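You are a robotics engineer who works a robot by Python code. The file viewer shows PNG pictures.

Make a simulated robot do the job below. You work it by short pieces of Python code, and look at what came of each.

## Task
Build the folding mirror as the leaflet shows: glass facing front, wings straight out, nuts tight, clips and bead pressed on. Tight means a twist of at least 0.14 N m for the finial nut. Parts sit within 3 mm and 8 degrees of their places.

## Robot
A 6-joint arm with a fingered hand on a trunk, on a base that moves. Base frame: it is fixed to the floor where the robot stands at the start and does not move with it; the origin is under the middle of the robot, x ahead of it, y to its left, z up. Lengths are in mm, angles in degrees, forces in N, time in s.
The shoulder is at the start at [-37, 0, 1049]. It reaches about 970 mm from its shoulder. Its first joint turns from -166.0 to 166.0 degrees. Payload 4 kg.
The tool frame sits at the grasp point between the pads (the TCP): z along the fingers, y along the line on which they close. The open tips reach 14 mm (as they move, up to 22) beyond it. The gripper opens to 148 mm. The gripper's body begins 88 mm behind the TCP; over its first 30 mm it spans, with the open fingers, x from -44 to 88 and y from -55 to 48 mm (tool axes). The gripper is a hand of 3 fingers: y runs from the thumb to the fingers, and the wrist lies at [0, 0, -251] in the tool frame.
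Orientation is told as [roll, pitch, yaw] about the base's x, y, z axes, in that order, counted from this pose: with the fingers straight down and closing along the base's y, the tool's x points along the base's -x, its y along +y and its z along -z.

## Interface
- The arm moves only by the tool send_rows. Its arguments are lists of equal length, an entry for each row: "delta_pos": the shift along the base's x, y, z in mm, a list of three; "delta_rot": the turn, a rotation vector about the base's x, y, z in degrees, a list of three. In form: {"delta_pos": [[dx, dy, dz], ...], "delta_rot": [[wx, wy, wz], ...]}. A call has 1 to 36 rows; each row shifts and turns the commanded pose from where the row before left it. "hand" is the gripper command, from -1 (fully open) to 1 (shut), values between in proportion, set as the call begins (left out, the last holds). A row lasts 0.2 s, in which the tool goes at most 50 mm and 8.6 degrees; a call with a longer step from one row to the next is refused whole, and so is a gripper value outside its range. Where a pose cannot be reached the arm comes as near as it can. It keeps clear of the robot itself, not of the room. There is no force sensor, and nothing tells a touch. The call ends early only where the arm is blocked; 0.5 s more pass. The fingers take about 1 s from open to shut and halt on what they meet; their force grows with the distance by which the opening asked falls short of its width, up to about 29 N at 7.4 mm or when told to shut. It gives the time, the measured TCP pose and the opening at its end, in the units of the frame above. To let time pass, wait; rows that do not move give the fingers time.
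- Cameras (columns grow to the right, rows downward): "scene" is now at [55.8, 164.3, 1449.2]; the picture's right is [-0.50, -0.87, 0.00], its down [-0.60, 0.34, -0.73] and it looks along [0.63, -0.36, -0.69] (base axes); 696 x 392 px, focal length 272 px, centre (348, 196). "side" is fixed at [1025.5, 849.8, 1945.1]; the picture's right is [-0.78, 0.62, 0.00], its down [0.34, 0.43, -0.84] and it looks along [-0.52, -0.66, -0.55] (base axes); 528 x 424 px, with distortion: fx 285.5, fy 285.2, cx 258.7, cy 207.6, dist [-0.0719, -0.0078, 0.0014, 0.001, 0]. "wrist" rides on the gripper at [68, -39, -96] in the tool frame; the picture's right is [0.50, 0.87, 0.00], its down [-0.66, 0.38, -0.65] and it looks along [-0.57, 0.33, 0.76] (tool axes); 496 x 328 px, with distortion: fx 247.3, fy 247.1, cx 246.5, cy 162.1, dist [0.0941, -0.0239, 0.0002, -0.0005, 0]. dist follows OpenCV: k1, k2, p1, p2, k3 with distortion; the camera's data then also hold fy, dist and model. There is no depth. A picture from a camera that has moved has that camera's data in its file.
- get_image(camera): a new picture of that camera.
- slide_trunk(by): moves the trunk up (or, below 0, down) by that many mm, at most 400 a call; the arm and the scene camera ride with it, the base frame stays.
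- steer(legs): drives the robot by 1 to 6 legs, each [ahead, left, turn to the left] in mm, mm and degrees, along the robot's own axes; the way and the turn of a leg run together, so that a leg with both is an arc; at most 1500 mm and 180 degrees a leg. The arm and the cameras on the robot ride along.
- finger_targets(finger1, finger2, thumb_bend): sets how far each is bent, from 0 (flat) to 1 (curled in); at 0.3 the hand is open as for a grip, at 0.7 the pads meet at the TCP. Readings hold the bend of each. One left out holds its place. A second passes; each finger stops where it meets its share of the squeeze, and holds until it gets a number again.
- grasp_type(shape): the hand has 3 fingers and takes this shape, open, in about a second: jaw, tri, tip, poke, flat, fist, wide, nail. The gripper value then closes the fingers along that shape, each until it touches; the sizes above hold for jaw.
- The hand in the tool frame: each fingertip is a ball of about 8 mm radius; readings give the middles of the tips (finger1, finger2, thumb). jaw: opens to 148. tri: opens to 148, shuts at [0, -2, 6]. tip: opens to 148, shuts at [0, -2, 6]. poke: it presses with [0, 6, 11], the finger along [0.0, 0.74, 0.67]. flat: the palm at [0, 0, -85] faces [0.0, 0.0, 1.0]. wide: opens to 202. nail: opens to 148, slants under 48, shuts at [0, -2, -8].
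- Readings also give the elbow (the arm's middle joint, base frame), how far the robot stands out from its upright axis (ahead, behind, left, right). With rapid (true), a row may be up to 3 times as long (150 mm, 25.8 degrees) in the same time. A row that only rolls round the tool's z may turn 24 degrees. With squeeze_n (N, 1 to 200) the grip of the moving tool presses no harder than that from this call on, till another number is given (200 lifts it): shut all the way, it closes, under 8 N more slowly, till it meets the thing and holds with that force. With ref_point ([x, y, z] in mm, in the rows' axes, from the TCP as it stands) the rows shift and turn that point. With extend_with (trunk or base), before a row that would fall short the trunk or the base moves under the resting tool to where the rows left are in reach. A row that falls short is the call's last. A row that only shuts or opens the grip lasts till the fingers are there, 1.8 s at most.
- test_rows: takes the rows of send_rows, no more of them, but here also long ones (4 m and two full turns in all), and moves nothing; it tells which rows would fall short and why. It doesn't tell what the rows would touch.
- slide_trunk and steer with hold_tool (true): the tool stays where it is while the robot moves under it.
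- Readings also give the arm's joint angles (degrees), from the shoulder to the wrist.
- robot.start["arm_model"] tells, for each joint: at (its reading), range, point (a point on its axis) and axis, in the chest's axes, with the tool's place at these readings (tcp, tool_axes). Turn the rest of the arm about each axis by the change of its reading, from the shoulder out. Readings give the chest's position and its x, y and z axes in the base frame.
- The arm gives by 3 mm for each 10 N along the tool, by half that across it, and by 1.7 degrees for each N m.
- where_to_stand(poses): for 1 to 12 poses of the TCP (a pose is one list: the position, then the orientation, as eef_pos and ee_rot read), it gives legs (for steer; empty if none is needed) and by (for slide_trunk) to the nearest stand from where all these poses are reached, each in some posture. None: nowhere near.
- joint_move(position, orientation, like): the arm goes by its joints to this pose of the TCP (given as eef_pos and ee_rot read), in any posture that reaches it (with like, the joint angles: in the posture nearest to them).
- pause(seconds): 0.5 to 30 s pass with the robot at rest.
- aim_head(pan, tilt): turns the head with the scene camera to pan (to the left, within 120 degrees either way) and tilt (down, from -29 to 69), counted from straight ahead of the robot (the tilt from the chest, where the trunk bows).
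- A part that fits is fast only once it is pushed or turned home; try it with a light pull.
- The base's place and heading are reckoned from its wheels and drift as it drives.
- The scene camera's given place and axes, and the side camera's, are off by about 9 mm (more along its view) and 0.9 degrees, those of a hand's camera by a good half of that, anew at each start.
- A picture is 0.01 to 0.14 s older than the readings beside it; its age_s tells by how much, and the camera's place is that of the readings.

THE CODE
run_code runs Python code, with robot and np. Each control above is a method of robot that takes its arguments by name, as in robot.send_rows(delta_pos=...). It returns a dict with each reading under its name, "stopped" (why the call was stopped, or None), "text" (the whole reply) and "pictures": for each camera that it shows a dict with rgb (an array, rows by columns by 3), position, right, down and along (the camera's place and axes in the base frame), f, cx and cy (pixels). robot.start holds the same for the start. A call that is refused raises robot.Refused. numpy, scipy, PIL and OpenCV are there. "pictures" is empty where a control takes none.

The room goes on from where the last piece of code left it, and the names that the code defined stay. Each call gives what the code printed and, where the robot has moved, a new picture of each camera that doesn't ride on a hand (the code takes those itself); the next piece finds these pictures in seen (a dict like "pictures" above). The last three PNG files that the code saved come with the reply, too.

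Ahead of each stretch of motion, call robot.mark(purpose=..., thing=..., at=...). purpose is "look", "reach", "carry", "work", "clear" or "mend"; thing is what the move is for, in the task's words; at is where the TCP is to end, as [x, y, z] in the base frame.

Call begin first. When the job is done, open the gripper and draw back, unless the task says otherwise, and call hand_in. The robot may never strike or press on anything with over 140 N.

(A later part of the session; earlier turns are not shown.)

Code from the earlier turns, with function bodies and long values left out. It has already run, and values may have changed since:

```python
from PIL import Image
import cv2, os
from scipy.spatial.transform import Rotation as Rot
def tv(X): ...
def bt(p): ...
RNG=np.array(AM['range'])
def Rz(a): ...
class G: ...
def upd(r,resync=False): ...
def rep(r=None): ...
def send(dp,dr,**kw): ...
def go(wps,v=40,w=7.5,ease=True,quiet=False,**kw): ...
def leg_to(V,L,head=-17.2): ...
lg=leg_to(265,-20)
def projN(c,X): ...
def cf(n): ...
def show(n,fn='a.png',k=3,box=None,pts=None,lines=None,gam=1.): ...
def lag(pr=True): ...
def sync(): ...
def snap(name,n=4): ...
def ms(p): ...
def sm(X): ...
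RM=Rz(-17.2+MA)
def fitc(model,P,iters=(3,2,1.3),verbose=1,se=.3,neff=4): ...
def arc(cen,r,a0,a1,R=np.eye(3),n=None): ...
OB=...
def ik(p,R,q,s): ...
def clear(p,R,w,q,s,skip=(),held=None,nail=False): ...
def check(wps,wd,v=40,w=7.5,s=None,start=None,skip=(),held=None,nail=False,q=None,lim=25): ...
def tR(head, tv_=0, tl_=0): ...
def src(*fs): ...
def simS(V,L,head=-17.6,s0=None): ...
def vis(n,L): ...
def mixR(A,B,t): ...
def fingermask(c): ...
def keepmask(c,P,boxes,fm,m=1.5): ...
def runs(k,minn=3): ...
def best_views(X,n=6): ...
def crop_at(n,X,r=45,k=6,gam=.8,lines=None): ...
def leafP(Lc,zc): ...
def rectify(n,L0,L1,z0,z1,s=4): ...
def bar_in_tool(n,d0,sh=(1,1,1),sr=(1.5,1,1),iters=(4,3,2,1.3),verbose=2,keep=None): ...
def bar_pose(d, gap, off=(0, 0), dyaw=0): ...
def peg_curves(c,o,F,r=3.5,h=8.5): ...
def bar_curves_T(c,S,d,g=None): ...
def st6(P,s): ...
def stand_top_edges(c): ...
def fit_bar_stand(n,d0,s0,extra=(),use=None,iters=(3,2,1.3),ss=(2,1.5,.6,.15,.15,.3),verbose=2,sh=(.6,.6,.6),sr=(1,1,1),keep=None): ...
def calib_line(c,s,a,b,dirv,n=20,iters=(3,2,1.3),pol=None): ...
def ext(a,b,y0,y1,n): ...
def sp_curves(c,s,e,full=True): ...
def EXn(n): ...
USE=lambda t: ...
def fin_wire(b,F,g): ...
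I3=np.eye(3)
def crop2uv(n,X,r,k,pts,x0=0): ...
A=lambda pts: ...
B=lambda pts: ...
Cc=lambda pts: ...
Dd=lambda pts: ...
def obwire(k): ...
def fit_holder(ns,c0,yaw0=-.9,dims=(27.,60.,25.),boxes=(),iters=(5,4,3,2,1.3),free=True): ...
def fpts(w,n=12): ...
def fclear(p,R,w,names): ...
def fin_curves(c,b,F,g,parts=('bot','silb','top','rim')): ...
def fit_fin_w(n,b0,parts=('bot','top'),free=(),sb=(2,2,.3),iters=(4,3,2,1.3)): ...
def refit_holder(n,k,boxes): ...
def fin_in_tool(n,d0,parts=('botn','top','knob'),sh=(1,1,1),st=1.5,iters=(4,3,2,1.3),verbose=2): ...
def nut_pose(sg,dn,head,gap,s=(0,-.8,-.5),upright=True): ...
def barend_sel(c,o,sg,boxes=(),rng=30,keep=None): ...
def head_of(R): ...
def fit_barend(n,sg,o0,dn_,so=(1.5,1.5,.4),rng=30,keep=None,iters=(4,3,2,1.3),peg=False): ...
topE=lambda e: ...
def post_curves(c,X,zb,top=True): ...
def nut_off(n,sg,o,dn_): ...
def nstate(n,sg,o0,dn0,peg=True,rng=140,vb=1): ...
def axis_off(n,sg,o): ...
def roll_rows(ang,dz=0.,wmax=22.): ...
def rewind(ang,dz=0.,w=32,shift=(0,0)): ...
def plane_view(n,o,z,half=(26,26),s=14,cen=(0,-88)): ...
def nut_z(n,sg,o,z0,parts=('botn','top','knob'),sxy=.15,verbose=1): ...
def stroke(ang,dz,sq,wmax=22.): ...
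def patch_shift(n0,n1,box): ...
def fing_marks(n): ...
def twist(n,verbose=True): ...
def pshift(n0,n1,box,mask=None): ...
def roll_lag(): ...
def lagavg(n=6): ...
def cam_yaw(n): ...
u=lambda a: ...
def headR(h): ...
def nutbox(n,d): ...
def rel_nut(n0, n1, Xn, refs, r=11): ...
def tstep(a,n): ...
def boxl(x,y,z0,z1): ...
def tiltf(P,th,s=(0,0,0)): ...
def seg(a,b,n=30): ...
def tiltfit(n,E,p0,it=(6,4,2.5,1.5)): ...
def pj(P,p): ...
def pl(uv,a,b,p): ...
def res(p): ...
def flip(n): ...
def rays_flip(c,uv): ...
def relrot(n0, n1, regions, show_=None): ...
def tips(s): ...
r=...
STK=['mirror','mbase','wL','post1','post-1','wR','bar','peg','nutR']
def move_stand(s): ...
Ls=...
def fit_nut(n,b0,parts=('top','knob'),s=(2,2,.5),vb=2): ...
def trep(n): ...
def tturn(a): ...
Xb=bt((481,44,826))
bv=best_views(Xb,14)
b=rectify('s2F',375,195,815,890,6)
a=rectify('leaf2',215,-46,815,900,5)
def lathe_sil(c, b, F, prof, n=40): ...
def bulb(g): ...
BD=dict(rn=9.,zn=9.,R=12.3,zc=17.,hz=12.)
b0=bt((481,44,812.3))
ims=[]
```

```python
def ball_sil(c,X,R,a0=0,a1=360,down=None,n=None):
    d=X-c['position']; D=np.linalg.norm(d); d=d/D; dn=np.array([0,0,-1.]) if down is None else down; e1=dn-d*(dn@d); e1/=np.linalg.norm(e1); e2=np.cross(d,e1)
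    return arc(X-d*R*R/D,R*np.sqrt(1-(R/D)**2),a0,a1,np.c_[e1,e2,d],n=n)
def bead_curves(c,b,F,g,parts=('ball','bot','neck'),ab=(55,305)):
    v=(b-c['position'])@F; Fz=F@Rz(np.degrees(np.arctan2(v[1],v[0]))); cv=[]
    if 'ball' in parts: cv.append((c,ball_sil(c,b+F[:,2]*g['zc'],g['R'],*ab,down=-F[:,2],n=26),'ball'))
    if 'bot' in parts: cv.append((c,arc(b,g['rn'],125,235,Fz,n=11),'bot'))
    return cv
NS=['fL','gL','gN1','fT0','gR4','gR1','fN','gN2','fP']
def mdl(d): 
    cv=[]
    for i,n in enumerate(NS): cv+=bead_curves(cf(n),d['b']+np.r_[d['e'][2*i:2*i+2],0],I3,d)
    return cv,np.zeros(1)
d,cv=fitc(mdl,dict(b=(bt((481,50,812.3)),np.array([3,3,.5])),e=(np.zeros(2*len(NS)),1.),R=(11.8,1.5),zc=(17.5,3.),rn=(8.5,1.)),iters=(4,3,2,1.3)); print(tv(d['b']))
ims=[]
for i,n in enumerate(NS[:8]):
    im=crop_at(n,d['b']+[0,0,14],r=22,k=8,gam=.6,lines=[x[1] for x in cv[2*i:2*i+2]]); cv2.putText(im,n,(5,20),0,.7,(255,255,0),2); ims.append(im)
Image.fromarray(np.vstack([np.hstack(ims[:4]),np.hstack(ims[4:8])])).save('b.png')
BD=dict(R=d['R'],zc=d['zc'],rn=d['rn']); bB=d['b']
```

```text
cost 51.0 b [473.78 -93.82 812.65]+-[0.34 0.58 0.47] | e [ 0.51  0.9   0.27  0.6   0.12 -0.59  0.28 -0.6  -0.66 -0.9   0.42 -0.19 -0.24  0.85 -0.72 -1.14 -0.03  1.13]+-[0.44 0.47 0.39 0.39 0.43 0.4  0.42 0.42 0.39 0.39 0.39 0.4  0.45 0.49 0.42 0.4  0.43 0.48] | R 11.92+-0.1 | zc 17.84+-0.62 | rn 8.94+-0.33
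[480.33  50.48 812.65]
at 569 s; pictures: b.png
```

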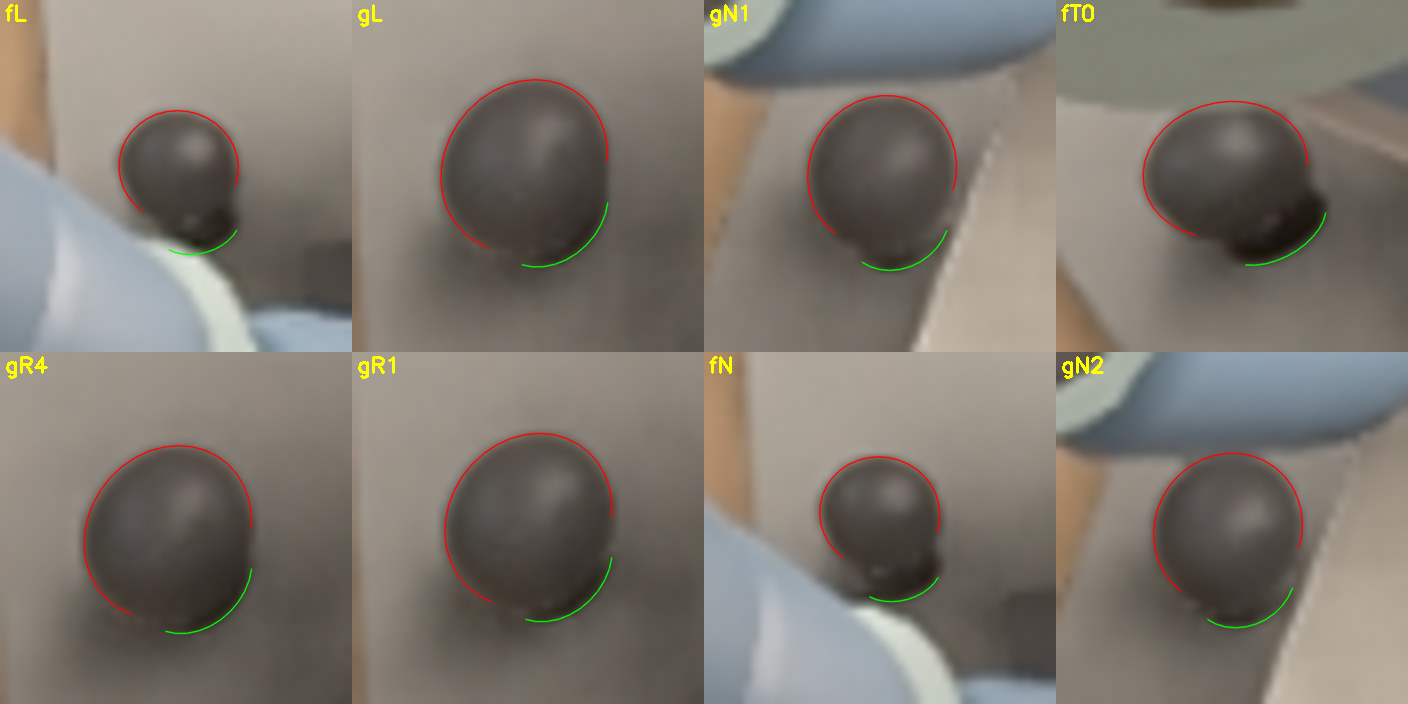

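```python
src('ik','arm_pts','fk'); print(RNG); print(G.s['text'])
OB['bead']=('bead',bB+[0,0,15],I3,np.array([12,12,15.]))
Cb=bB+[0,0,BD['zc']]; Cp=ms([0,0,1028.1+BD['zc']])
def grasp_eval(s,hd,tv_,tl_,w=36):
    R=tR(hd,tv_,tl_); p=Cb-R@np.array([0,0,7.])
    sh=np.array(s['chest position']); d=p-sh; az=np.degrees(np.arctan2(d[1],d[0]))-s['robot x, y, heading'][2]
    q,e=ik(p,R,[-az,10,0,130,0,40,-hd-60+az],s)
    ok=e<1 and np.all(q>=RNG[:,0]-1e-6) and np.all(q<=RNG[:,1]+1e-6)
    cl=clear(p,R,w,q,s,skip=('bead',))
    return ok,q,cl[:3]
for V,L in ((291,140),(260,140),(230,140),(200,140),(260,200),(230,200),(291,230),(230,60),(200,60)):
    s=simS(V,L)
    for hd,tv_,tl_ in ((60,10,0),(-60,10,0),(60,8,-10)):
        ok,q,cl=grasp_eval(s,hd,tv_,tl_); print(V,L,hd,tv_,tl_,ok,q.round(0),cl)
```

```text
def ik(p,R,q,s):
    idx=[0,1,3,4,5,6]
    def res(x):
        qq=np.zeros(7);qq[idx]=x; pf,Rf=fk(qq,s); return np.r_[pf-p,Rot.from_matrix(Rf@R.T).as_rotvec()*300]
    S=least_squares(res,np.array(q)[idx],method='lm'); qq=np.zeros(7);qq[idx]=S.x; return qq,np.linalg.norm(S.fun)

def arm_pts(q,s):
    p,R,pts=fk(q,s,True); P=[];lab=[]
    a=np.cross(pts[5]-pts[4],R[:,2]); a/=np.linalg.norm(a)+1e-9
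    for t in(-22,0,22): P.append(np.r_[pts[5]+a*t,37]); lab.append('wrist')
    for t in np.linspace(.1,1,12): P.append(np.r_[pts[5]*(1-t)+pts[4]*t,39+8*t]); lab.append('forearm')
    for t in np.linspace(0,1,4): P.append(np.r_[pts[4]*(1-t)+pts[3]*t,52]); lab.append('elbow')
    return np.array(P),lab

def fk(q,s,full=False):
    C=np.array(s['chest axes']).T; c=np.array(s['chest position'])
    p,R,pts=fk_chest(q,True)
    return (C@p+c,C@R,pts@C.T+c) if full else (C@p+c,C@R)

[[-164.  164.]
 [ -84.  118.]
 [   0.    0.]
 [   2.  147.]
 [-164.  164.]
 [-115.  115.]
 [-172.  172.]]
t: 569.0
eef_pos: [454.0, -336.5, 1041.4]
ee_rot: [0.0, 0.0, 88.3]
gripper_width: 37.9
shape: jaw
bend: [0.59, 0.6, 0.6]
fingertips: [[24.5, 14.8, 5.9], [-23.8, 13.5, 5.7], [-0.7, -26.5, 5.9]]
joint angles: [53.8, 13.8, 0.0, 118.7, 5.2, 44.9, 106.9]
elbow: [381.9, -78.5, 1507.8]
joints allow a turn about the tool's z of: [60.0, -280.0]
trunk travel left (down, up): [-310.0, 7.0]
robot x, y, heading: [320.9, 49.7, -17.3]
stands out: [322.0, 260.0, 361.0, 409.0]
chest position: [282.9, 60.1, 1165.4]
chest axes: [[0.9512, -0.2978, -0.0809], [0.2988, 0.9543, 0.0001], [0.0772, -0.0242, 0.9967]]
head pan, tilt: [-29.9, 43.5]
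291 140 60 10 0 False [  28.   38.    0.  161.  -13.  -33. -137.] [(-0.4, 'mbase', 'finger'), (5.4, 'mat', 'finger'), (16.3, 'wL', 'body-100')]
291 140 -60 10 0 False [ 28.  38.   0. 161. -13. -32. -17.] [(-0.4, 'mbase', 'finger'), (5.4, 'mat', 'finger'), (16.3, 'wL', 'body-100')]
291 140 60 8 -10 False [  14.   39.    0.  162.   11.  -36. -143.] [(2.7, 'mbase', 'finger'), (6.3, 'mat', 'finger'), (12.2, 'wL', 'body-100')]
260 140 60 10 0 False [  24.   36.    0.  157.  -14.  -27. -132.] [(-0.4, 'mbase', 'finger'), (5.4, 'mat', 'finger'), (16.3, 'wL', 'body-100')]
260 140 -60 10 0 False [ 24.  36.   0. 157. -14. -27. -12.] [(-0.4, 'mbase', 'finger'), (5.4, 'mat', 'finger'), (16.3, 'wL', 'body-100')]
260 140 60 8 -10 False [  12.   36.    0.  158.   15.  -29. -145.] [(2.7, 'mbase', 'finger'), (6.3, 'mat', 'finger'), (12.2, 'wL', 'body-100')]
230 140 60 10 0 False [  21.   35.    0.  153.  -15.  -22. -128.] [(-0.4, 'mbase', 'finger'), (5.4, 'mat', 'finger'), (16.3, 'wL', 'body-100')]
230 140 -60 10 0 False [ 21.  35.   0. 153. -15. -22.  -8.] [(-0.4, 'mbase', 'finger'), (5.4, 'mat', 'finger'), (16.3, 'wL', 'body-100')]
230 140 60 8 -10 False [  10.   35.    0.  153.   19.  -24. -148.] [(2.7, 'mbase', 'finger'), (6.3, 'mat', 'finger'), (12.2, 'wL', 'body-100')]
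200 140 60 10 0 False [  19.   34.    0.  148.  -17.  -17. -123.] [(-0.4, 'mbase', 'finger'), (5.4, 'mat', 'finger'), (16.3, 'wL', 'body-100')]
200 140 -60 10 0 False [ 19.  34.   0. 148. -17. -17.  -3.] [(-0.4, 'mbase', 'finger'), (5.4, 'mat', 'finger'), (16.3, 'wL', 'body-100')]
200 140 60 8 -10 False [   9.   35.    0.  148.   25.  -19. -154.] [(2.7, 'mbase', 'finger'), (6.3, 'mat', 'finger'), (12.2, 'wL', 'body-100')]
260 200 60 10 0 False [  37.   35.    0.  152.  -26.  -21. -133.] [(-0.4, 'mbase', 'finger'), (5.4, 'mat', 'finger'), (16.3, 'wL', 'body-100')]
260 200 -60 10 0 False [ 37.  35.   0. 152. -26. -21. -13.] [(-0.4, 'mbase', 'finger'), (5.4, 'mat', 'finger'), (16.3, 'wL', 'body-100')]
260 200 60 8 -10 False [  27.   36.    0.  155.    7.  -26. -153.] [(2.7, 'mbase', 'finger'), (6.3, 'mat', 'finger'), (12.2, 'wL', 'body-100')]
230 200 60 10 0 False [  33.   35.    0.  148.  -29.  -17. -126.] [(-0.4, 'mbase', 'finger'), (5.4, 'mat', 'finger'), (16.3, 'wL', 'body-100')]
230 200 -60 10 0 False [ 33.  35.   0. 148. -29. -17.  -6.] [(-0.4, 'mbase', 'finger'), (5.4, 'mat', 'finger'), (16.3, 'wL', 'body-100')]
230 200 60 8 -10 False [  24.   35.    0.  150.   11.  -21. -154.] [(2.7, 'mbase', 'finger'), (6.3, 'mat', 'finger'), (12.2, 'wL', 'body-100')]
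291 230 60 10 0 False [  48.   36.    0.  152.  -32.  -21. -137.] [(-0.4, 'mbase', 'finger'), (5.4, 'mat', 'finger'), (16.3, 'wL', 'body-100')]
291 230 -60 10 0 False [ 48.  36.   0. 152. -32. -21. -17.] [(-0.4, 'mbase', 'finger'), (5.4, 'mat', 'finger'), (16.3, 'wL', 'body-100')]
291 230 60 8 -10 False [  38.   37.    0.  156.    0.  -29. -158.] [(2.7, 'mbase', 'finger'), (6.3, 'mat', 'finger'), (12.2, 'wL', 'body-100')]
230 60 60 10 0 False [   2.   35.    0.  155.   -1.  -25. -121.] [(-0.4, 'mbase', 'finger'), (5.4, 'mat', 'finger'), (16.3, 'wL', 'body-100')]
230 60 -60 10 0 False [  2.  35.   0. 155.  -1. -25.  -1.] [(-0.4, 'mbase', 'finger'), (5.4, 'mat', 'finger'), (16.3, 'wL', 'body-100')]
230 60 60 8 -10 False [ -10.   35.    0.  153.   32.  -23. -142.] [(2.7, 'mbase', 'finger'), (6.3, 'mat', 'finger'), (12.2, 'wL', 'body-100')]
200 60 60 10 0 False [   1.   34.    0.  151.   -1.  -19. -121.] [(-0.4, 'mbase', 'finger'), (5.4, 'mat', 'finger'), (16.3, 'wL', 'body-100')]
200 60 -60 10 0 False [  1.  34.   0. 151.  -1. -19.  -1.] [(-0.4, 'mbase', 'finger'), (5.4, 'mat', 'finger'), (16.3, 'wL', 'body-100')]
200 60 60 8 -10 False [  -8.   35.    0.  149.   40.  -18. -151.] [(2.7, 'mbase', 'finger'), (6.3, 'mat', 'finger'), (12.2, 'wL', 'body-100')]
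at 569 s; pictures: none, as the robot has not moved
```

```python
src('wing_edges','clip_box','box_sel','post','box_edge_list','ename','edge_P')
def fit_all(n,s0=(0,0,0),yw=(0,0),z0=1017.,it=(4,3,2,1.3),vb=1,sw=3.):
    # stand pose (x,y,yaw), dz, and both wings' swing; clip top edges, bar edges, base edges
    c=cf(n); fm=fingermask(c); cam=sm(c['position']); bx=1 if cam[0]>0 else -1
    def W(P,sg,a): return (np.asarray(P)-[0,sg*88,0])@Rz(a).T+[0,sg*88,0]
    def Tf(P,d,sg=0):
        P=np.asarray(P,float)
        if sg: P=W(P,sg,d['wL'] if sg>0 else d['wR'])
        return ms(P@Rz(d['s'][2]).T+[d['s'][0],d['s'][1],d['dz']])
    Ed=[]
    for sg in(1,-1):
        for x in(-5.87,5.87): Ed.append(('clip%+d%s'%(sg,'f' if x<0 else 'b'),seg((x,sg*106,z0),(x,sg*183,z0),40),sg))
        Ed.append(('end%+d'%sg,seg((-5,sg*186,z0),(5,sg*186,z0),7),sg))
        Ed.append(('bot%+d'%sg,seg((bx*5.85,sg*104,851.4),(bx*5.85,sg*184,851.4),25),sg))
        Ed.append(('side%+d'%sg,seg((bx*48,sg*118.6,835.3),(bx*15,sg*118.6,835.3),12),0))
    for x in(-10,10): Ed.append(('bar%s'%('f' if x<0 else 'b'),seg((x,-70,1028.1),(x,70,1028.1),60),0))
    Ed.append(('base',seg((bx*50.75,-115,812.3 if abs(cam[0])>60 else 835.3),(bx*50.75,115,812.3 if abs(cam[0])>60 else 835.3),50),0))
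    d0=dict(s=np.array(s0,float),wL=yw[0],wR=yw[1],dz=0.); sel=[]
    bxs=[OB[k][1:] for k in('nutL','nutR')]+[(ms([0,0,1036]),RM,np.array([5,5,7.]))]
    for t,P,sg in Ed:
        k=keepmask(c,Tf(P,d0,sg),bxs,fm,1.); sel+=[(t,P[r],sg) for r in runs(k)]
    d,cv=fitc(lambda d:([(c,Tf(P,d,sg),t) for t,P,sg in sel],np.zeros(1)),dict(s=(d0['s'],np.array([2,2,.7])),dz=(0.,.6),wL=(yw[0],sw),wR=(yw[1],sw)),iters=it,verbose=vb)
    return d,[x[1] for x in cv]
for n,f,s0,yw in(('hA','a.png',(0,0,0),(-4,0)),('hB','b.png',(0,0,0),(-4,2)),('hE','c.png',(1.5,1.5,0),(-4,2))):
    d,cv=fit_all(n,s0,yw,vb=2); show(n,f,2,lines=cv,gam=.8)
```

```text
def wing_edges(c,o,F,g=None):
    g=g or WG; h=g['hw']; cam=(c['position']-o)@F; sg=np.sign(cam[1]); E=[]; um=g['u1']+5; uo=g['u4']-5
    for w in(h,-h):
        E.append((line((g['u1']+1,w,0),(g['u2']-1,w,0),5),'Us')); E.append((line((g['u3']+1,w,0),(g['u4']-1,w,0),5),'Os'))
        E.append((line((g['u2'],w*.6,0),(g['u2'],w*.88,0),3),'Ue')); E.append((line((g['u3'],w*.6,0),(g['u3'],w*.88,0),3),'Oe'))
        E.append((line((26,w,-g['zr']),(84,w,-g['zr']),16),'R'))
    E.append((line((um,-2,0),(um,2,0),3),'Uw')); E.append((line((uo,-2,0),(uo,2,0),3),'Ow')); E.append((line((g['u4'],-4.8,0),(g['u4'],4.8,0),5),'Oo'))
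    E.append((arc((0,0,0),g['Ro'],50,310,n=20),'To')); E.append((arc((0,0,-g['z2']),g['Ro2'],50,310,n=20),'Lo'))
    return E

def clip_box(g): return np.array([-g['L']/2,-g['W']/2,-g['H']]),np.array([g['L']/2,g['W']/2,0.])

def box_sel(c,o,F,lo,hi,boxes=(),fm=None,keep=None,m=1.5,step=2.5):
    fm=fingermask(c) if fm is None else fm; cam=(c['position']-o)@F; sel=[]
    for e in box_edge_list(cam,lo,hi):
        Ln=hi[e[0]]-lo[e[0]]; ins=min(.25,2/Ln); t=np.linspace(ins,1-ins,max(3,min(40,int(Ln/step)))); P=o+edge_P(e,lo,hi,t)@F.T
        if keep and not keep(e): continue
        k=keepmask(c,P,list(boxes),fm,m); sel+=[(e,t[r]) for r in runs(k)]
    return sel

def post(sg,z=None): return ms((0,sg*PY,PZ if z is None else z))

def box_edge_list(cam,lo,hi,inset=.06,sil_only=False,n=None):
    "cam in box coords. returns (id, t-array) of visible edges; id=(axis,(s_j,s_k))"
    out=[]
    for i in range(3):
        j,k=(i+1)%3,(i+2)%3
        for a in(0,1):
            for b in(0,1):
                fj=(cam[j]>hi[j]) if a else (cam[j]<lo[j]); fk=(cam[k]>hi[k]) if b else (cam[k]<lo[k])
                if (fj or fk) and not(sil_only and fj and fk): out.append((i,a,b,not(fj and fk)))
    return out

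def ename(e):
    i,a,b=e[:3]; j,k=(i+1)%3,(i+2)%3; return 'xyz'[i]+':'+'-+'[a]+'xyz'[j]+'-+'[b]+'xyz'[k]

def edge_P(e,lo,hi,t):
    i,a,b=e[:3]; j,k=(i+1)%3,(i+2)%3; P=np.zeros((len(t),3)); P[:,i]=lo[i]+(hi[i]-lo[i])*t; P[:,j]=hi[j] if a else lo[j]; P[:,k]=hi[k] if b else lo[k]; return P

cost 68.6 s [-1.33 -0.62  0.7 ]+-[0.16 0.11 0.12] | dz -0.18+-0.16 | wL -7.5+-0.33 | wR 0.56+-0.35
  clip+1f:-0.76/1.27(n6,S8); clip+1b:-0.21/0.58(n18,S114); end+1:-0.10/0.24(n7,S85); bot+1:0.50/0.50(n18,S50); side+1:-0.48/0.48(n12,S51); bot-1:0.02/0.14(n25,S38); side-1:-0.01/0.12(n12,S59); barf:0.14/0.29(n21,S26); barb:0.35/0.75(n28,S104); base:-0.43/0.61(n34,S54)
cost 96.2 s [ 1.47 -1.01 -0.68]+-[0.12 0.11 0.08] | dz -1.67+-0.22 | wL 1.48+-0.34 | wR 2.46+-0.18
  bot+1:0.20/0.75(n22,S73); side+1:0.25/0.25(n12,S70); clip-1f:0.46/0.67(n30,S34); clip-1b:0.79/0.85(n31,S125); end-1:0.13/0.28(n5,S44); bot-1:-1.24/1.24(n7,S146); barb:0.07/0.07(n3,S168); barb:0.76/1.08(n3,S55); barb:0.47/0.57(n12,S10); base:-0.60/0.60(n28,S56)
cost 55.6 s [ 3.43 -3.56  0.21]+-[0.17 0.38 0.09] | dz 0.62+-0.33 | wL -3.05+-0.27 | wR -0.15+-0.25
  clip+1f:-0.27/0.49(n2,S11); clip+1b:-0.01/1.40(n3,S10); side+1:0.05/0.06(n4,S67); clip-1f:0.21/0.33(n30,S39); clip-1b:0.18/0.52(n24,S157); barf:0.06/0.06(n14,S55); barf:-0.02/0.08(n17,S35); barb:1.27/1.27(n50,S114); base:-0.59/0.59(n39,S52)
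at 569 s; pictures: a.png, b.png, c.png
```

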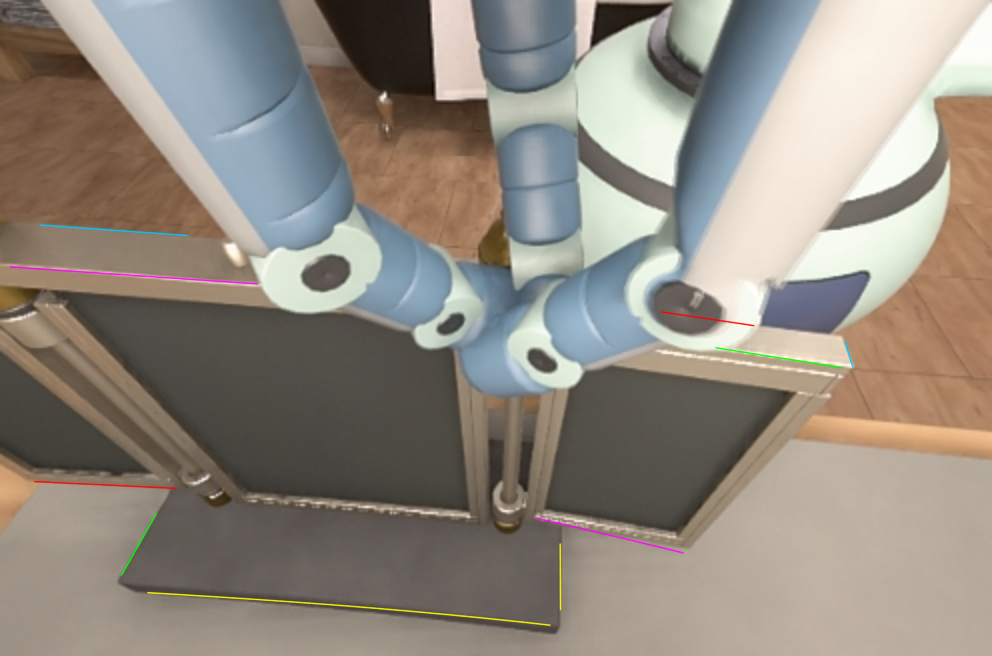

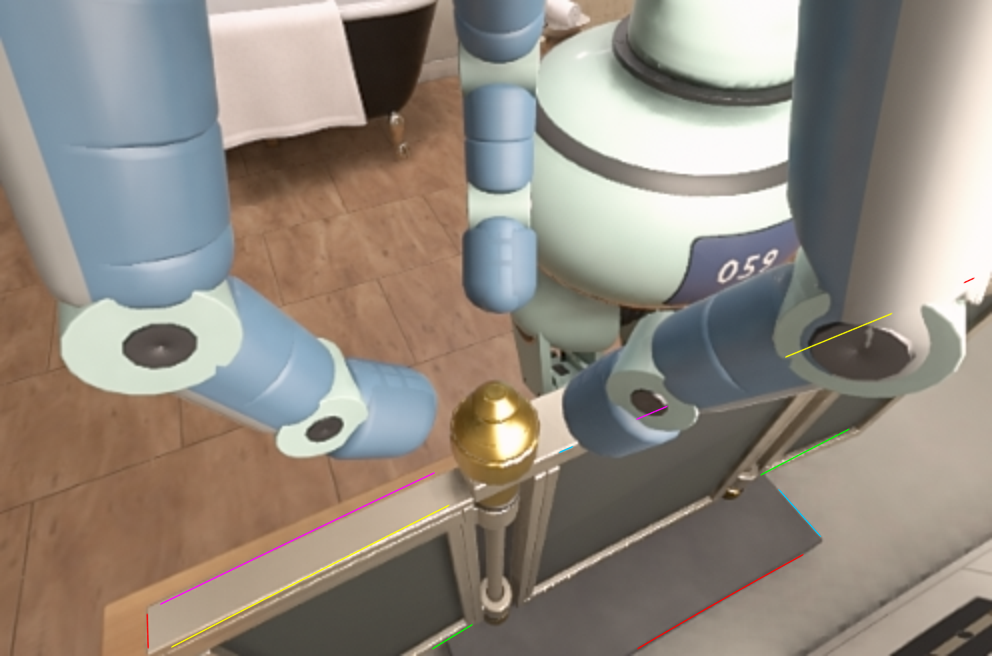

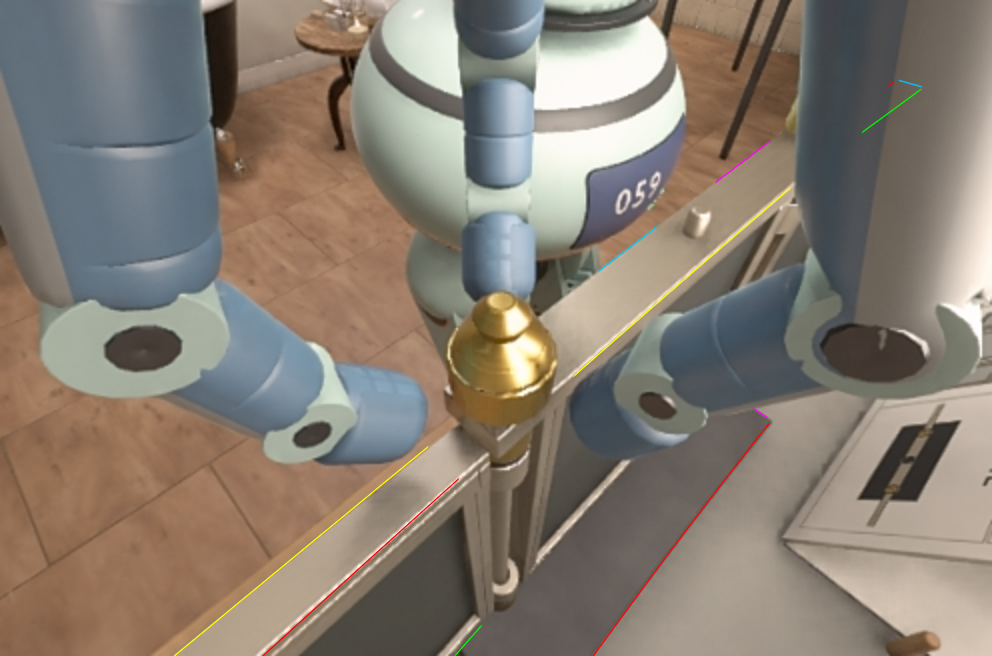

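```python
def plan(n,z,y0,y1,x0=-22,x1=22,s=4,gam=.8):
    c=cf(n); ys=np.arange(y1,y0,-1/s); xs=np.arange(x1,x0,-1/s); YY,XX=np.meshgrid(ys,xs)
    uv=projN(c,ms(np.c_[XX.ravel(),YY.ravel(),np.full(XX.size,z)])).astype(np.float32).reshape(*XX.shape,2)
    im=cv2.remap(np.clip(np.asarray(c['rgb'],np.float32),0,255),uv[...,0],uv[...,1],cv2.INTER_CUBIC).clip(0,255); return (255*(im/255)**gam).astype(np.uint8)
def planall(n,s=4):
    im=np.hstack([plan(n,1017,101,200,s=s),plan(n,1028.1,-101,101,s=s),plan(n,1017,-200,-101,s=s)]).copy()
    for x,a,b in ((5.87,200,101),(-5.87,200,101),(10,101,-101),(-10,101,-101),(5.87,-101,-200),(-5.87,-101,-200)):
        for y in np.arange(a,b,-5.): cv2.circle(im,(int((200-y)*s),int((22-x)*s)),1,(255,0,0),-1)
    cv2.putText(im,n,(5,18),0,.6,(255,255,0),2); return im
Image.fromarray(np.vstack([planall(n) for n in ('hA','hB','hC','hD0','hD2','hE')])).save('a.png')
```

```text
at 569 s; pictures: a.png
```

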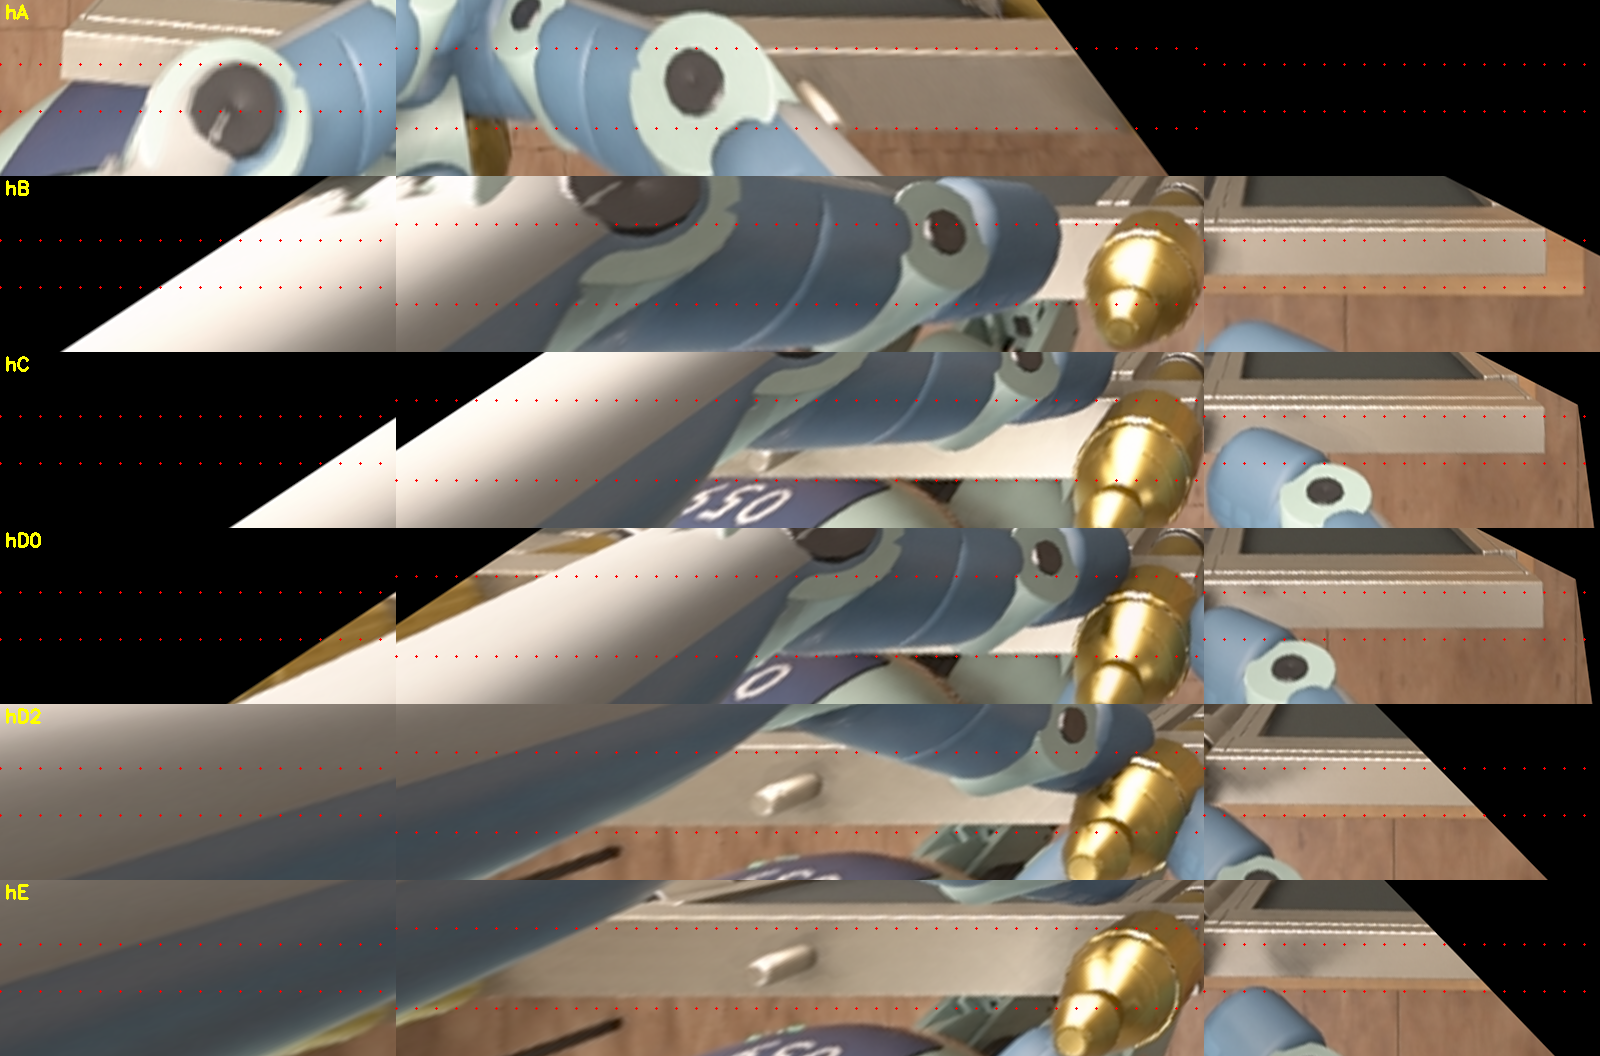

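```python
move_stand([2.5,0,0,0.2])
OB['mbase']=('mbase',ms([0,0,823.8]),RM.copy(),np.array([50.75,118.6,11.5]))
print({k:(sm(OB[k][1]).round(1),OB[k][3]) for k in STK})
Cp=ms([0,0,1028.1+BD['zc']])
def lean_R(s,hd,lam):
    # lean in the arm's plane
    best=None
    for a in np.arange(-45,15,.5):
        R=tR(hd,lam*np.cos(np.radians(a)),lam*np.sin(np.radians(a)))
        d=Cb-np.array(s['chest position']); C=np.array(s['chest axes']); nrm=np.cross(C[2],d); nrm/=np.linalg.norm(nrm); e=abs(R[:,2]@nrm)
        if best is None or e<best[0]: best=(e,a,R)
    return best[1:]
for V in (185,165):
    s=simS(V,140,-17.3)
    for lam in (8,12,16):
        for hd in (60,70,80,90,-50,-40,-30):
            a,R=lean_R(s,hd,lam); ok,q,cl=grasp_eval(s,hd,lam*np.cos(np.radians(a)),lam*np.sin(np.radians(a)),w=33); print(V,lam,a,hd,ok,q.round(0),cl)
```

```text
{'mirror': (array([  0. ,   0. , 926.5]), array([ 6. , 75. , 91.5])), 'mbase': (array([  0. ,   0. , 823.8]), array([ 50.75, 118.6 ,  11.5 ])), 'wL': (array([ -0.3, 133.5, 934.2]), array([54.5 ,  6.  , 83.25])), 'post1': (array([  0.,  88., 940.]), array([  4. ,   4. , 102.1])), 'post-1': (array([ -0., -88., 940.]), array([  4. ,   4. , 102.1])), 'wR': (array([   0. , -133.5,  934.2]), array([54.5 ,  6.  , 83.25])), 'bar': (array([  -0. ,   -0.8, 1022.8]), array([10., 99.,  5.])), 'peg': (array([  -0. ,   -0.8, 1032. ]), array([3.5, 3.5, 4.5])), 'nutR': (array([  -0. ,  -88. , 1042.6]), array([13. , 13. , 14.5])), 'nutL': (array([   0. ,   88. , 1042.5]), array([13. , 13. , 14.5]))}
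185 8 -21.5 60 True [  15.   34.    0.  145.   -1.  -11. -134.] [(-1.1, 'mbase', 'finger'), (6.7, 'mat', 'finger'), (13.2, 'wL', 'body-100')]
185 8 -21.5 70 True [  15.   34.    0.  145.   -1.  -11. -144.] [(1.6, 'mbase', 'finger'), (7.0, 'mat', 'finger'), (12.7, 'wL', 'finger')]
185 8 -21.5 80 True [  15.   34.    0.  145.   -1.  -11. -154.] [(5.0, 'mbase', 'finger'), (6.4, 'wL', 'finger'), (7.3, 'mat', 'finger')]
185 8 -21.5 90 True [  15.   34.    0.  145.   -1.  -11. -164.] [(1.3, 'wL', 'finger'), (7.8, 'mat', 'finger'), (8.9, 'mbase', 'finger')]
185 8 -21.5 -50 True [ 15.  34.   0. 145.  -1. -11. -24.] [(1.6, 'mbase', 'finger'), (7.0, 'mat', 'finger'), (12.7, 'wL', 'finger')]
185 8 -21.5 -40 True [ 15.  34.   0. 145.  -1. -11. -34.] [(5.0, 'mbase', 'finger'), (6.4, 'wL', 'finger'), (7.3, 'mat', 'finger')]
185 8 -21.5 -30 True [ 15.  34.   0. 145.  -1. -11. -44.] [(1.3, 'wL', 'finger'), (7.8, 'mat', 'finger'), (8.9, 'mbase', 'finger')]
185 12 -18.5 60 False [  15.   34.    0.  148.   -1.  -18. -133.] [(-0.4, 'mbase', 'finger'), (5.0, 'mat', 'finger'), (21.0, 'wL', 'body-100')]
185 12 -18.5 70 False [  15.   34.    0.  148.   -1.  -18. -143.] [(2.4, 'mbase', 'finger'), (5.4, 'mat', 'finger'), (16.7, 'wL', 'finger')]
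185 12 -18.5 80 False [  15.   34.    0.  148.   -1.  -18. -153.] [(5.7, 'mbase', 'finger'), (5.9, 'mat', 'finger'), (10.4, 'wL', 'finger')]
185 12 -18.5 90 False [  15.   34.    0.  148.   -1.  -18. -163.] [(5.3, 'wL', 'finger'), (6.5, 'mat', 'finger'), (9.6, 'mbase', 'finger')]
185 12 -18.5 -50 False [ 15.  34.   0. 148.  -2. -18. -23.] [(2.4, 'mbase', 'finger'), (5.4, 'mat', 'finger'), (16.7, 'wL', 'finger')]
185 12 -18.5 -40 False [ 15.  34.   0. 148.  -2. -18. -33.] [(5.7, 'mbase', 'finger'), (5.9, 'mat', 'finger'), (10.4, 'wL', 'finger')]
185 12 -18.5 -30 False [ 15.  34.   0. 148.  -2. -18. -43.] [(5.3, 'wL', 'finger'), (6.5, 'mat', 'finger'), (9.6, 'mbase', 'finger')]
185 16 -17.5 60 False [  15.   36.    0.  150.   -1.  -26. -134.] [(0.5, 'mbase', 'finger'), (3.4, 'mat', 'finger'), (26.6, 'wL', 'finger')]
185 16 -17.5 70 False [  15.   36.    0.  150.   -1.  -26. -144.] [(3.2, 'mbase', 'finger'), (3.9, 'mat', 'finger'), (20.8, 'wL', 'finger')]
185 16 -17.5 80 False [  15.   36.    0.  150.   -1.  -26. -154.] [(4.5, 'mat', 'finger'), (6.5, 'mbase', 'finger'), (14.6, 'wL', 'finger')]
185 16 -17.5 90 False [  15.   36.    0.  150.   -1.  -26. -164.] [(5.3, 'mat', 'finger'), (9.5, 'wL', 'finger'), (10.3, 'mbase', 'finger')]
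185 16 -17.5 -50 False [ 15.  36.   0. 150.  -1. -26. -24.] [(3.2, 'mbase', 'finger'), (3.9, 'mat', 'finger'), (20.8, 'wL', 'finger')]
185 16 -17.5 -40 False [ 15.  36.   0. 150.  -1. -26. -34.] [(4.5, 'mat', 'finger'), (6.5, 'mbase', 'finger'), (14.6, 'wL', 'finger')]
185 16 -17.5 -30 False [ 15.  36.   0. 150.  -1. -26. -44.] [(5.3, 'mat', 'finger'), (9.5, 'wL', 'finger'), (10.3, 'mbase', 'finger')]
165 8 -20.5 60 True [  14.   34.    0.  141.   -2.   -8. -133.] [(-1.2, 'mbase', 'finger'), (6.7, 'mat', 'finger'), (13.3, 'wL', 'body-100')]
165 8 -20.5 70 True [  14.   34.    0.  141.   -2.   -8. -143.] [(1.6, 'mbase', 'finger'), (6.9, 'mat', 'finger'), (12.7, 'wL', 'finger')]
165 8 -20.5 80 True [  14.   34.    0.  141.   -2.   -8. -152.] [(5.0, 'mbase', 'finger'), (6.4, 'wL', 'finger'), (7.3, 'mat', 'finger')]
165 8 -20.5 90 True [  14.   34.    0.  141.   -2.   -8. -162.] [(1.3, 'wL', 'finger'), (7.7, 'mat', 'finger'), (8.9, 'mbase', 'finger')]
165 8 -20.5 -50 True [ 14.  34.   0. 141.  -2.  -8. -22.] [(1.6, 'mbase', 'finger'), (6.9, 'mat', 'finger'), (12.7, 'wL', 'finger')]
165 8 -20.5 -40 True [ 14.  34.   0. 141.  -2.  -8. -32.] [(5.0, 'mbase', 'finger'), (6.4, 'wL', 'finger'), (7.3, 'mat', 'finger')]
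165 8 -20.5 -30 True [ 14.  34.   0. 141.  -2.  -8. -42.] [(1.3, 'wL', 'finger'), (7.7, 'mat', 'finger'), (8.9, 'mbase', 'finger')]
165 12 -18.0 60 True [  14.   35.    0.  144.   -1.  -15. -133.] [(-0.4, 'mbase', 'finger'), (5.0, 'mat', 'finger'), (21.1, 'wL', 'body-100')]
165 12 -18.0 70 True [  14.   35.    0.  144.   -1.  -15. -143.] [(2.3, 'mbase', 'finger'), (5.4, 'mat', 'finger'), (16.7, 'wL', 'finger')]
165 12 -18.0 80 True [  14.   35.    0.  144.   -1.  -15. -153.] [(5.7, 'mbase', 'finger'), (5.9, 'mat', 'finger'), (10.4, 'wL', 'finger')]
165 12 -18.0 90 True [  14.   35.    0.  144.   -1.  -15. -163.] [(5.3, 'wL', 'finger'), (6.5, 'mat', 'finger'), (9.5, 'mbase', 'finger')]
165 12 -18.0 -50 True [ 14.  35.   0. 144.  -1. -15. -23.] [(2.3, 'mbase', 'finger'), (5.4, 'mat', 'finger'), (16.7, 'wL', 'finger')]
165 12 -18.0 -40 True [ 14.  35.   0. 144.  -1. -15. -33.] [(5.7, 'mbase', 'finger'), (5.9, 'mat', 'finger'), (10.4, 'wL', 'finger')]
165 12 -18.0 -30 True [ 14.  35.   0. 144.  -1. -15. -43.] [(5.3, 'wL', 'finger'), (6.5, 'mat', 'finger'), (9.5, 'mbase', 'finger')]
165 16 -16.5 60 False [  14.   35.    0.  147.   -1.  -23. -133.] [(0.4, 'mbase', 'finger'), (3.4, 'mat', 'finger'), (26.7, 'wL', 'finger')]
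165 16 -16.5 70 False [  14.   35.    0.  147.   -1.  -23. -143.] [(3.2, 'mbase', 'finger'), (3.8, 'mat', 'finger'), (20.9, 'wL', 'finger')]
165 16 -16.5 80 False [  14.   35.    0.  147.   -1.  -23. -153.] [(4.4, 'mat', 'finger'), (6.5, 'mbase', 'finger'), (14.7, 'wL', 'finger')]
165 16 -16.5 90 False [  14.   35.    0.  147.   -1.  -23. -163.] [(5.2, 'mat', 'finger'), (9.6, 'wL', 'finger'), (10.3, 'mbase', 'finger')]
165 16 -16.5 -50 True [ 14.  35.   0. 147.  -1. -23. -23.] [(3.2, 'mbase', 'finger'), (3.8, 'mat', 'finger'), (20.9, 'wL', 'finger')]
165 16 -16.5 -40 True [ 14.  35.   0. 147.  -1. -23. -33.] [(4.4, 'mat', 'finger'), (6.5, 'mbase', 'finger'), (14.7, 'wL', 'finger')]
165 16 -16.5 -30 True [ 14.  35.   0. 147.  -1. -23. -43.] [(5.2, 'mat', 'finger'), (9.6, 'wL', 'finger'), (10.3, 'mbase', 'finger')]
at 569 s; pictures: none, as the robot has not moved
```

```python
s160=simS(160,140,-17.3); a,RG=lean_R(s160,80,12); pG=Cb-RG@np.array([0,0,7.]); print(a,tv(pG))
p1=G.p+[0,0,34]; p2=bt((556,-120,1098)); p3=bt((596,56,1096))
wps=[(p1,None,14),(p2,mixR(G.R,RG,.35)),(p3,RG)]
q=check(wps,36)
pH=bt((465,56,1096)); pm=pG-RG[:,2]*62
q2=check([(bt((466,55,930)),RG),(pm,RG),(pG,RG)],33,s=s160,start=(pH,RG),q=q,skip=('bead',))
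for z in (1096,1050,1000,950,900): print(z,ik(bt((466,55,z)),RG,q,s160)[0].round(1))
print(leg_to(160,140,-17.3))
```

```text
-17.5 [478.95  50.92 837.33]
  unreachable/limit at [ 584.09    3.6  1096.6 ] [ 27. -10.   0. 136.   7.  40. 177.] 0.0
   nutR:-0.7 finger@[533.0, -188.0, 1043.0]; bar:5.7 finger@[533.0, -188.0, 1043.0]; post-1:8.5 finger@[533.0, -188.0, 1043.0]; wR:10.8 finger@[533.0, -188.0, 1043.0]; mirror:15.7 finger@[533.0, -188.0, 1043.0]; nutL:23.3 finger@[580.0, -14.0, 1097.0]
   q end [ 27. -10.   0. 136.   7.  40. 177.]
  unreachable/limit at [ 465.   56. 1096.] [ 15. -12.   0. 139.   1.  37. 205.] 0.0
   
   q end [ 15. -12.   0. 139.   1.  37. 205.]
1096 [ 14.9 -12.1   0.  138.5   1.1  37.1 204.4]
1050 [ 14.7  -6.4   0.  142.5   1.3  27.4 204.4]
1000 [ 14.5   1.5   0.  145.7   1.8  16.4 203.9]
950 [ 14.3  10.8   0.  147.5   5.    5.3 200.9]
900 [ 14.1  21.2   0.  147.7  -4.3  -5.3 210.3]
[-131.84779898388143, -2.600169520446535, 0.0]
at 569 s; pictures: none, as the robot has not moved
```

```python
from scipy.interpolate import CubicSpline
s145=simS(145,140,-17.3); a,RG=lean_R(s145,-40,12); pG=Cb-RG@np.array([0,0,7.]); print(a,tv(pG))
p3=bt((606,58,1092)); P0=G.p.copy(); p1=P0+[0,0,36]
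n=11; wt=np.array([.35,.75,1,1,1,1,1,1,1,.75,.35]); wt/=wt.sum(); t=np.r_[0,np.cumsum(wt)]
path=np.array([p1+(p3-p1)*x+[0,0,14*np.sin(np.pi*min(1,x*1.4))*(x<1/1.4)] for x in t])
ang=320-head_of(G.R); ax=G.R[:,2]
dp=np.vstack([np.outer([.2,.35,.45],p1-P0),np.diff(path,axis=0)]); dr=np.vstack([np.zeros((3,3)),np.outer(-wt*ang,ax)])
print(np.linalg.norm(dp,axis=1).round(),np.linalg.norm(dr,axis=1).round(1))
q=np.array(G.s['joint angles'],float); p=P0.copy(); R=G.R.copy()
for a_,b_ in zip(dp,dr):
    p=p+a_; R=Rot.from_rotvec(np.radians(b_)).as_matrix()@R; q,e=ik(p,R,q,G.s); print(tv(p).round(),q.round(),clear(p,R,38,q,G.s)[:2])
pH=bt((460,58,1092)); pm=pG-RG[:,2]*62
q2=check([(bt((464,55,990)),RG),(bt((466,55,930)),RG),(pm,RG),(pG,RG)],33,s=s145,start=(pH,R),q=q,skip=('bead',))
for z in (1000,950,930,900): print(z,ik(bt((466,55,z)),RG,q,s145)[0].round(1))
print(robot.test_rows(delta_pos=dp.tolist(),delta_rot=dr.tolist())['text'])
```

```text
-17.0 [478.94  50.91 837.33]
[ 7. 13. 16. 10. 22. 29. 28. 28. 28. 28. 28. 28. 21. 10.] [ 0.   0.   0.   7.  15.1 20.1 20.1 20.1 20.1 20.1 20.1 20.1 15.1  7. ]
[ 533. -188. 1050.] [ 54.  13.   0. 118.   5.  46. 107.] [(0.3, 'nutR', 'finger'), (9.7, 'post-1', 'finger')]
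[ 533. -188. 1063.] [ 54.  12.   0. 117.   5.  48. 107.] [(0.3, 'nutR', 'finger'), (14.7, 'post-1', 'finger')]
[ 533. -188. 1079.] [ 54.  10.   0. 116.   5.  51. 107.] [(9.4, 'nutR', 'finger'), (27.0, 'post-1', 'finger')]
[ 535. -179. 1082.] [ 53.   9.   0. 117.   5.  51. 102.] [(10.2, 'nutR', 'finger'), (27.3, 'post-1', 'finger')]
[ 541. -159. 1088.] [ 51.   7.   0. 119.   5.  51.  89.] [(15.4, 'nutR', 'finger'), (30.6, 'post-1', 'finger')]
[ 549. -132. 1094.] [ 47.   4.   0. 121.   4.  52.  73.] [(29.0, 'nutR', 'finger'), (47.6, 'peg', 'finger')]
[ 557. -105. 1097.] [ 43.   2.   0. 123.   4.  52.  57.] [(46.4, 'peg', 'finger'), (54.4, 'bar', 'finger')]
[ 565.  -78. 1098.] [ 39.   0.   0. 125.   4.  52.  41.] [(36.2, 'nutL', 'finger'), (46.2, 'peg', 'finger')]
[ 573.  -52. 1095.] [ 35.  -1.   0. 126.   3.  51.  25.] [(24.9, 'nutL', 'finger'), (43.2, 'post1', 'finger')]
[ 581.  -25. 1091.] [ 30.  -2.   0. 128.   3.  50.  10.] [(20.6, 'nutL', 'finger'), (37.9, 'post1', 'finger')]
[ 589.    2. 1089.] [ 25.  -2.   0. 129.   3.  49.  -5.] [(22.2, 'nutL', 'finger'), (41.7, 'post1', 'finger')]
[ 597.   29. 1090.] [ 20.  -3.   0. 129.   2.  50. -20.] [(35.0, 'nutL', 'finger'), (54.2, 'post1', 'finger')]
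[ 603.   49. 1092.] [ 17.  -3.   0. 129.   2.  50. -31.] [(47.6, 'nutL', 'finger'), (66.2, 'post1', 'finger')]
[ 606.   58. 1092.] [ 15.  -3.   0. 129.   2.  50. -36.] [(53.9, 'nutL', 'finger'), (68.7, 'wL', 'finger')]
   mbase:5.6 finger@[479.0, 51.0, 837.0]; mat:5.8 finger@[479.0, 51.0, 837.0]; wL:10.5 finger@[479.0, 51.0, 837.0]
   q end [ 13.  35.   0. 141.  -1. -12. -32.]
1000 [ 13.8   3.2   0.  143.3   1.5  17.1 -35.1]
950 [ 13.6  12.1   0.  144.9   3.3   6.5 -36.8]
930 [ 13.6  15.9   0.  145.2   8.4   2.4 -41.8]
900 [ 13.5  21.9   0.  145.2  -5.2  -3.5 -28.1]
every row is in reach
fingertips at the last pose, as now bent (base frame): [[609.0, -99.0, 1084.0], [611.0, -147.0, 1084.0], [570.0, -125.0, 1084.0]]
at 569 s; pictures: scene, side
```

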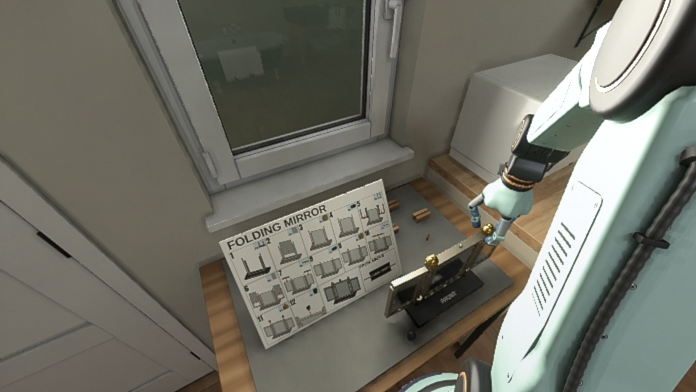

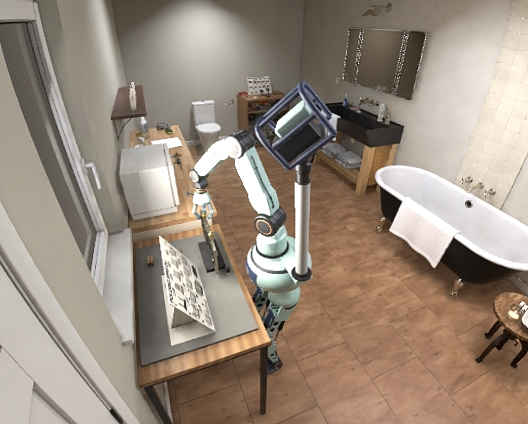

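```python
robot.mark(purpose='reach',thing='bead',at=[float(x) for x in pG])
send(dp,dr); rep(); lag(); snap('iA')
lg=leg_to(145,140,-17.3); print(lg)
r=upd(robot.steer(legs=[lg])); print(r['text']); G.grp=5; sync(); snap('iB'); rep()
Ls=boxl(50.75,118.6,835.3,835.3)[:1]+boxl(6,187,1017,1017)[:1]+boxl(10,99,1028.1,1028.1)[:1]+[np.array([ms([0,y,z]) for z in np.linspace(835,1057,20)]) for y in (88,-88)]
show('iB','a.png',2,lines=vis('iB',Ls)+[x[1] for x in bead_curves(cf('iB'),bB,I3,BD)],gam=.8)
```

```text
Traceback (most recent call last):
  File "code429", line 2, in <module>
    send(dp,dr); rep(); lag(); snap('iA')
    ~~~~^^^^^^^
  File "code5", line 39, in send
    r=robot.send_rows(delta_pos=a.round(3).tolist(),delta_rot=b.round(4).tolist(),**kw)
Refused: row 5 steps farther than a row can; nothing moved
at 569 s; pictures: scene, side
```

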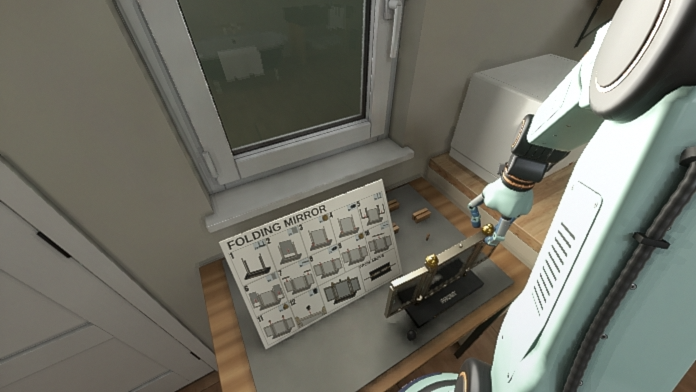

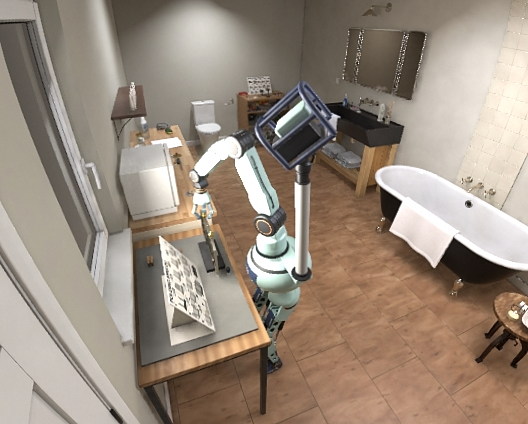

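```python
wps=[(G.p+[0,0,36],None,14),(bt((552,-125,1100)),headR(175)),(bt((582,-25,1100)),headR(235)),(p3,headR(282))]
check(wps,38,w=8.2)
go(wps,v=40,w=8.2); lag(); snap('iA')
lg=leg_to(145,140,-17.3); print(lg)
r=upd(robot.steer(legs=[lg])); print(r['text']); G.grp=5; sync(); snap('iB'); rep()
Ls=boxl(50.75,118.6,835.3,835.3)[:1]+boxl(6,187,1017,1017)[:1]+boxl(10,99,1028.1,1028.1)[:1]+[np.array([ms([0,y,z]) for z in np.linspace(835,1057,20)]) for y in (88,-88)]
show('iA','b.png',2,lines=vis('iA',Ls),gam=.8)
show('iB','a.png',2,lines=vis('iB',Ls)+[x[1] for x in bead_curves(cf('iB'),bB,I3,BD)],gam=.8)
```

```text
nutR:0.3 finger@[533.0, -188.0, 1043.0]; bar:6.4 finger@[533.0, -188.0, 1043.0]; post-1:9.5 finger@[533.0, -188.0, 1043.0]; wR:10.8 finger@[533.0, -188.0, 1043.0]; mirror:16.1 finger@[533.0, -188.0, 1043.0]
   q end [ 15.  -3.   0. 129.   2.  50.   2.]
t 573.9 stop None | tcp [ 607.53   56.27 1091.  ] cmd [ 606.   58. 1092.] rot [0.2, -0.3, -125.0] w 37.6 q [14.8, -3.2, 0.0, 129.1, 1.2, 49.5, 2.0]
true [ 607.18   56.08 1090.89] lag [ 1.18 -1.92 -1.11] rot lag [-0.27 -0.04 -0.02]
[-146.84777613758075, -2.6263494459350056, 0.0]
t: 575.8
eef_pos: [452.1, -83.4, 1090.7]
ee_rot: [0.2, -0.2, -125.0]
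gripper_width: 37.6
shape: jaw
bend: [0.59, 0.6, 0.6]
fingertips: [[24.5, 14.8, 5.9], [-22.2, 13.0, 6.2], [-0.7, -26.5, 5.9]]
joint angles: [14.7, -3.2, 0.0, 129.2, 1.3, 49.5, 2.2]
elbow: [210.9, 76.9, 1535.9]
trunk travel left (down, up): [-310.0, 7.0]
robot x, y, heading: [176.3, 89.6, -17.4]
stands out: [371.0, 260.0, 361.0, 260.0]
chest position: [138.3, 101.6, 1165.9]
chest axes: [[0.9513, -0.2973, -0.0812], [0.2983, 0.9545, 0.0], [0.0775, -0.0242, 0.9967]]
head pan, tilt: [-29.9, 43.5]
true [ 457.02   54.26 1090.48] lag [-148.98   -3.74   -1.52] rot lag [-0.24 -0.1   0.  ]
t 575.8 stop None | tcp [ 456.54   54.02 1090.7 ] cmd [ 457.02   54.26 1090.48] rot [0.2, -0.2, -125.0] w 37.6 q [14.7, -3.2, 0.0, 129.2, 1.3, 49.5, 2.2]
at 576 s; pictures: scene, side, b.png, a.png
```

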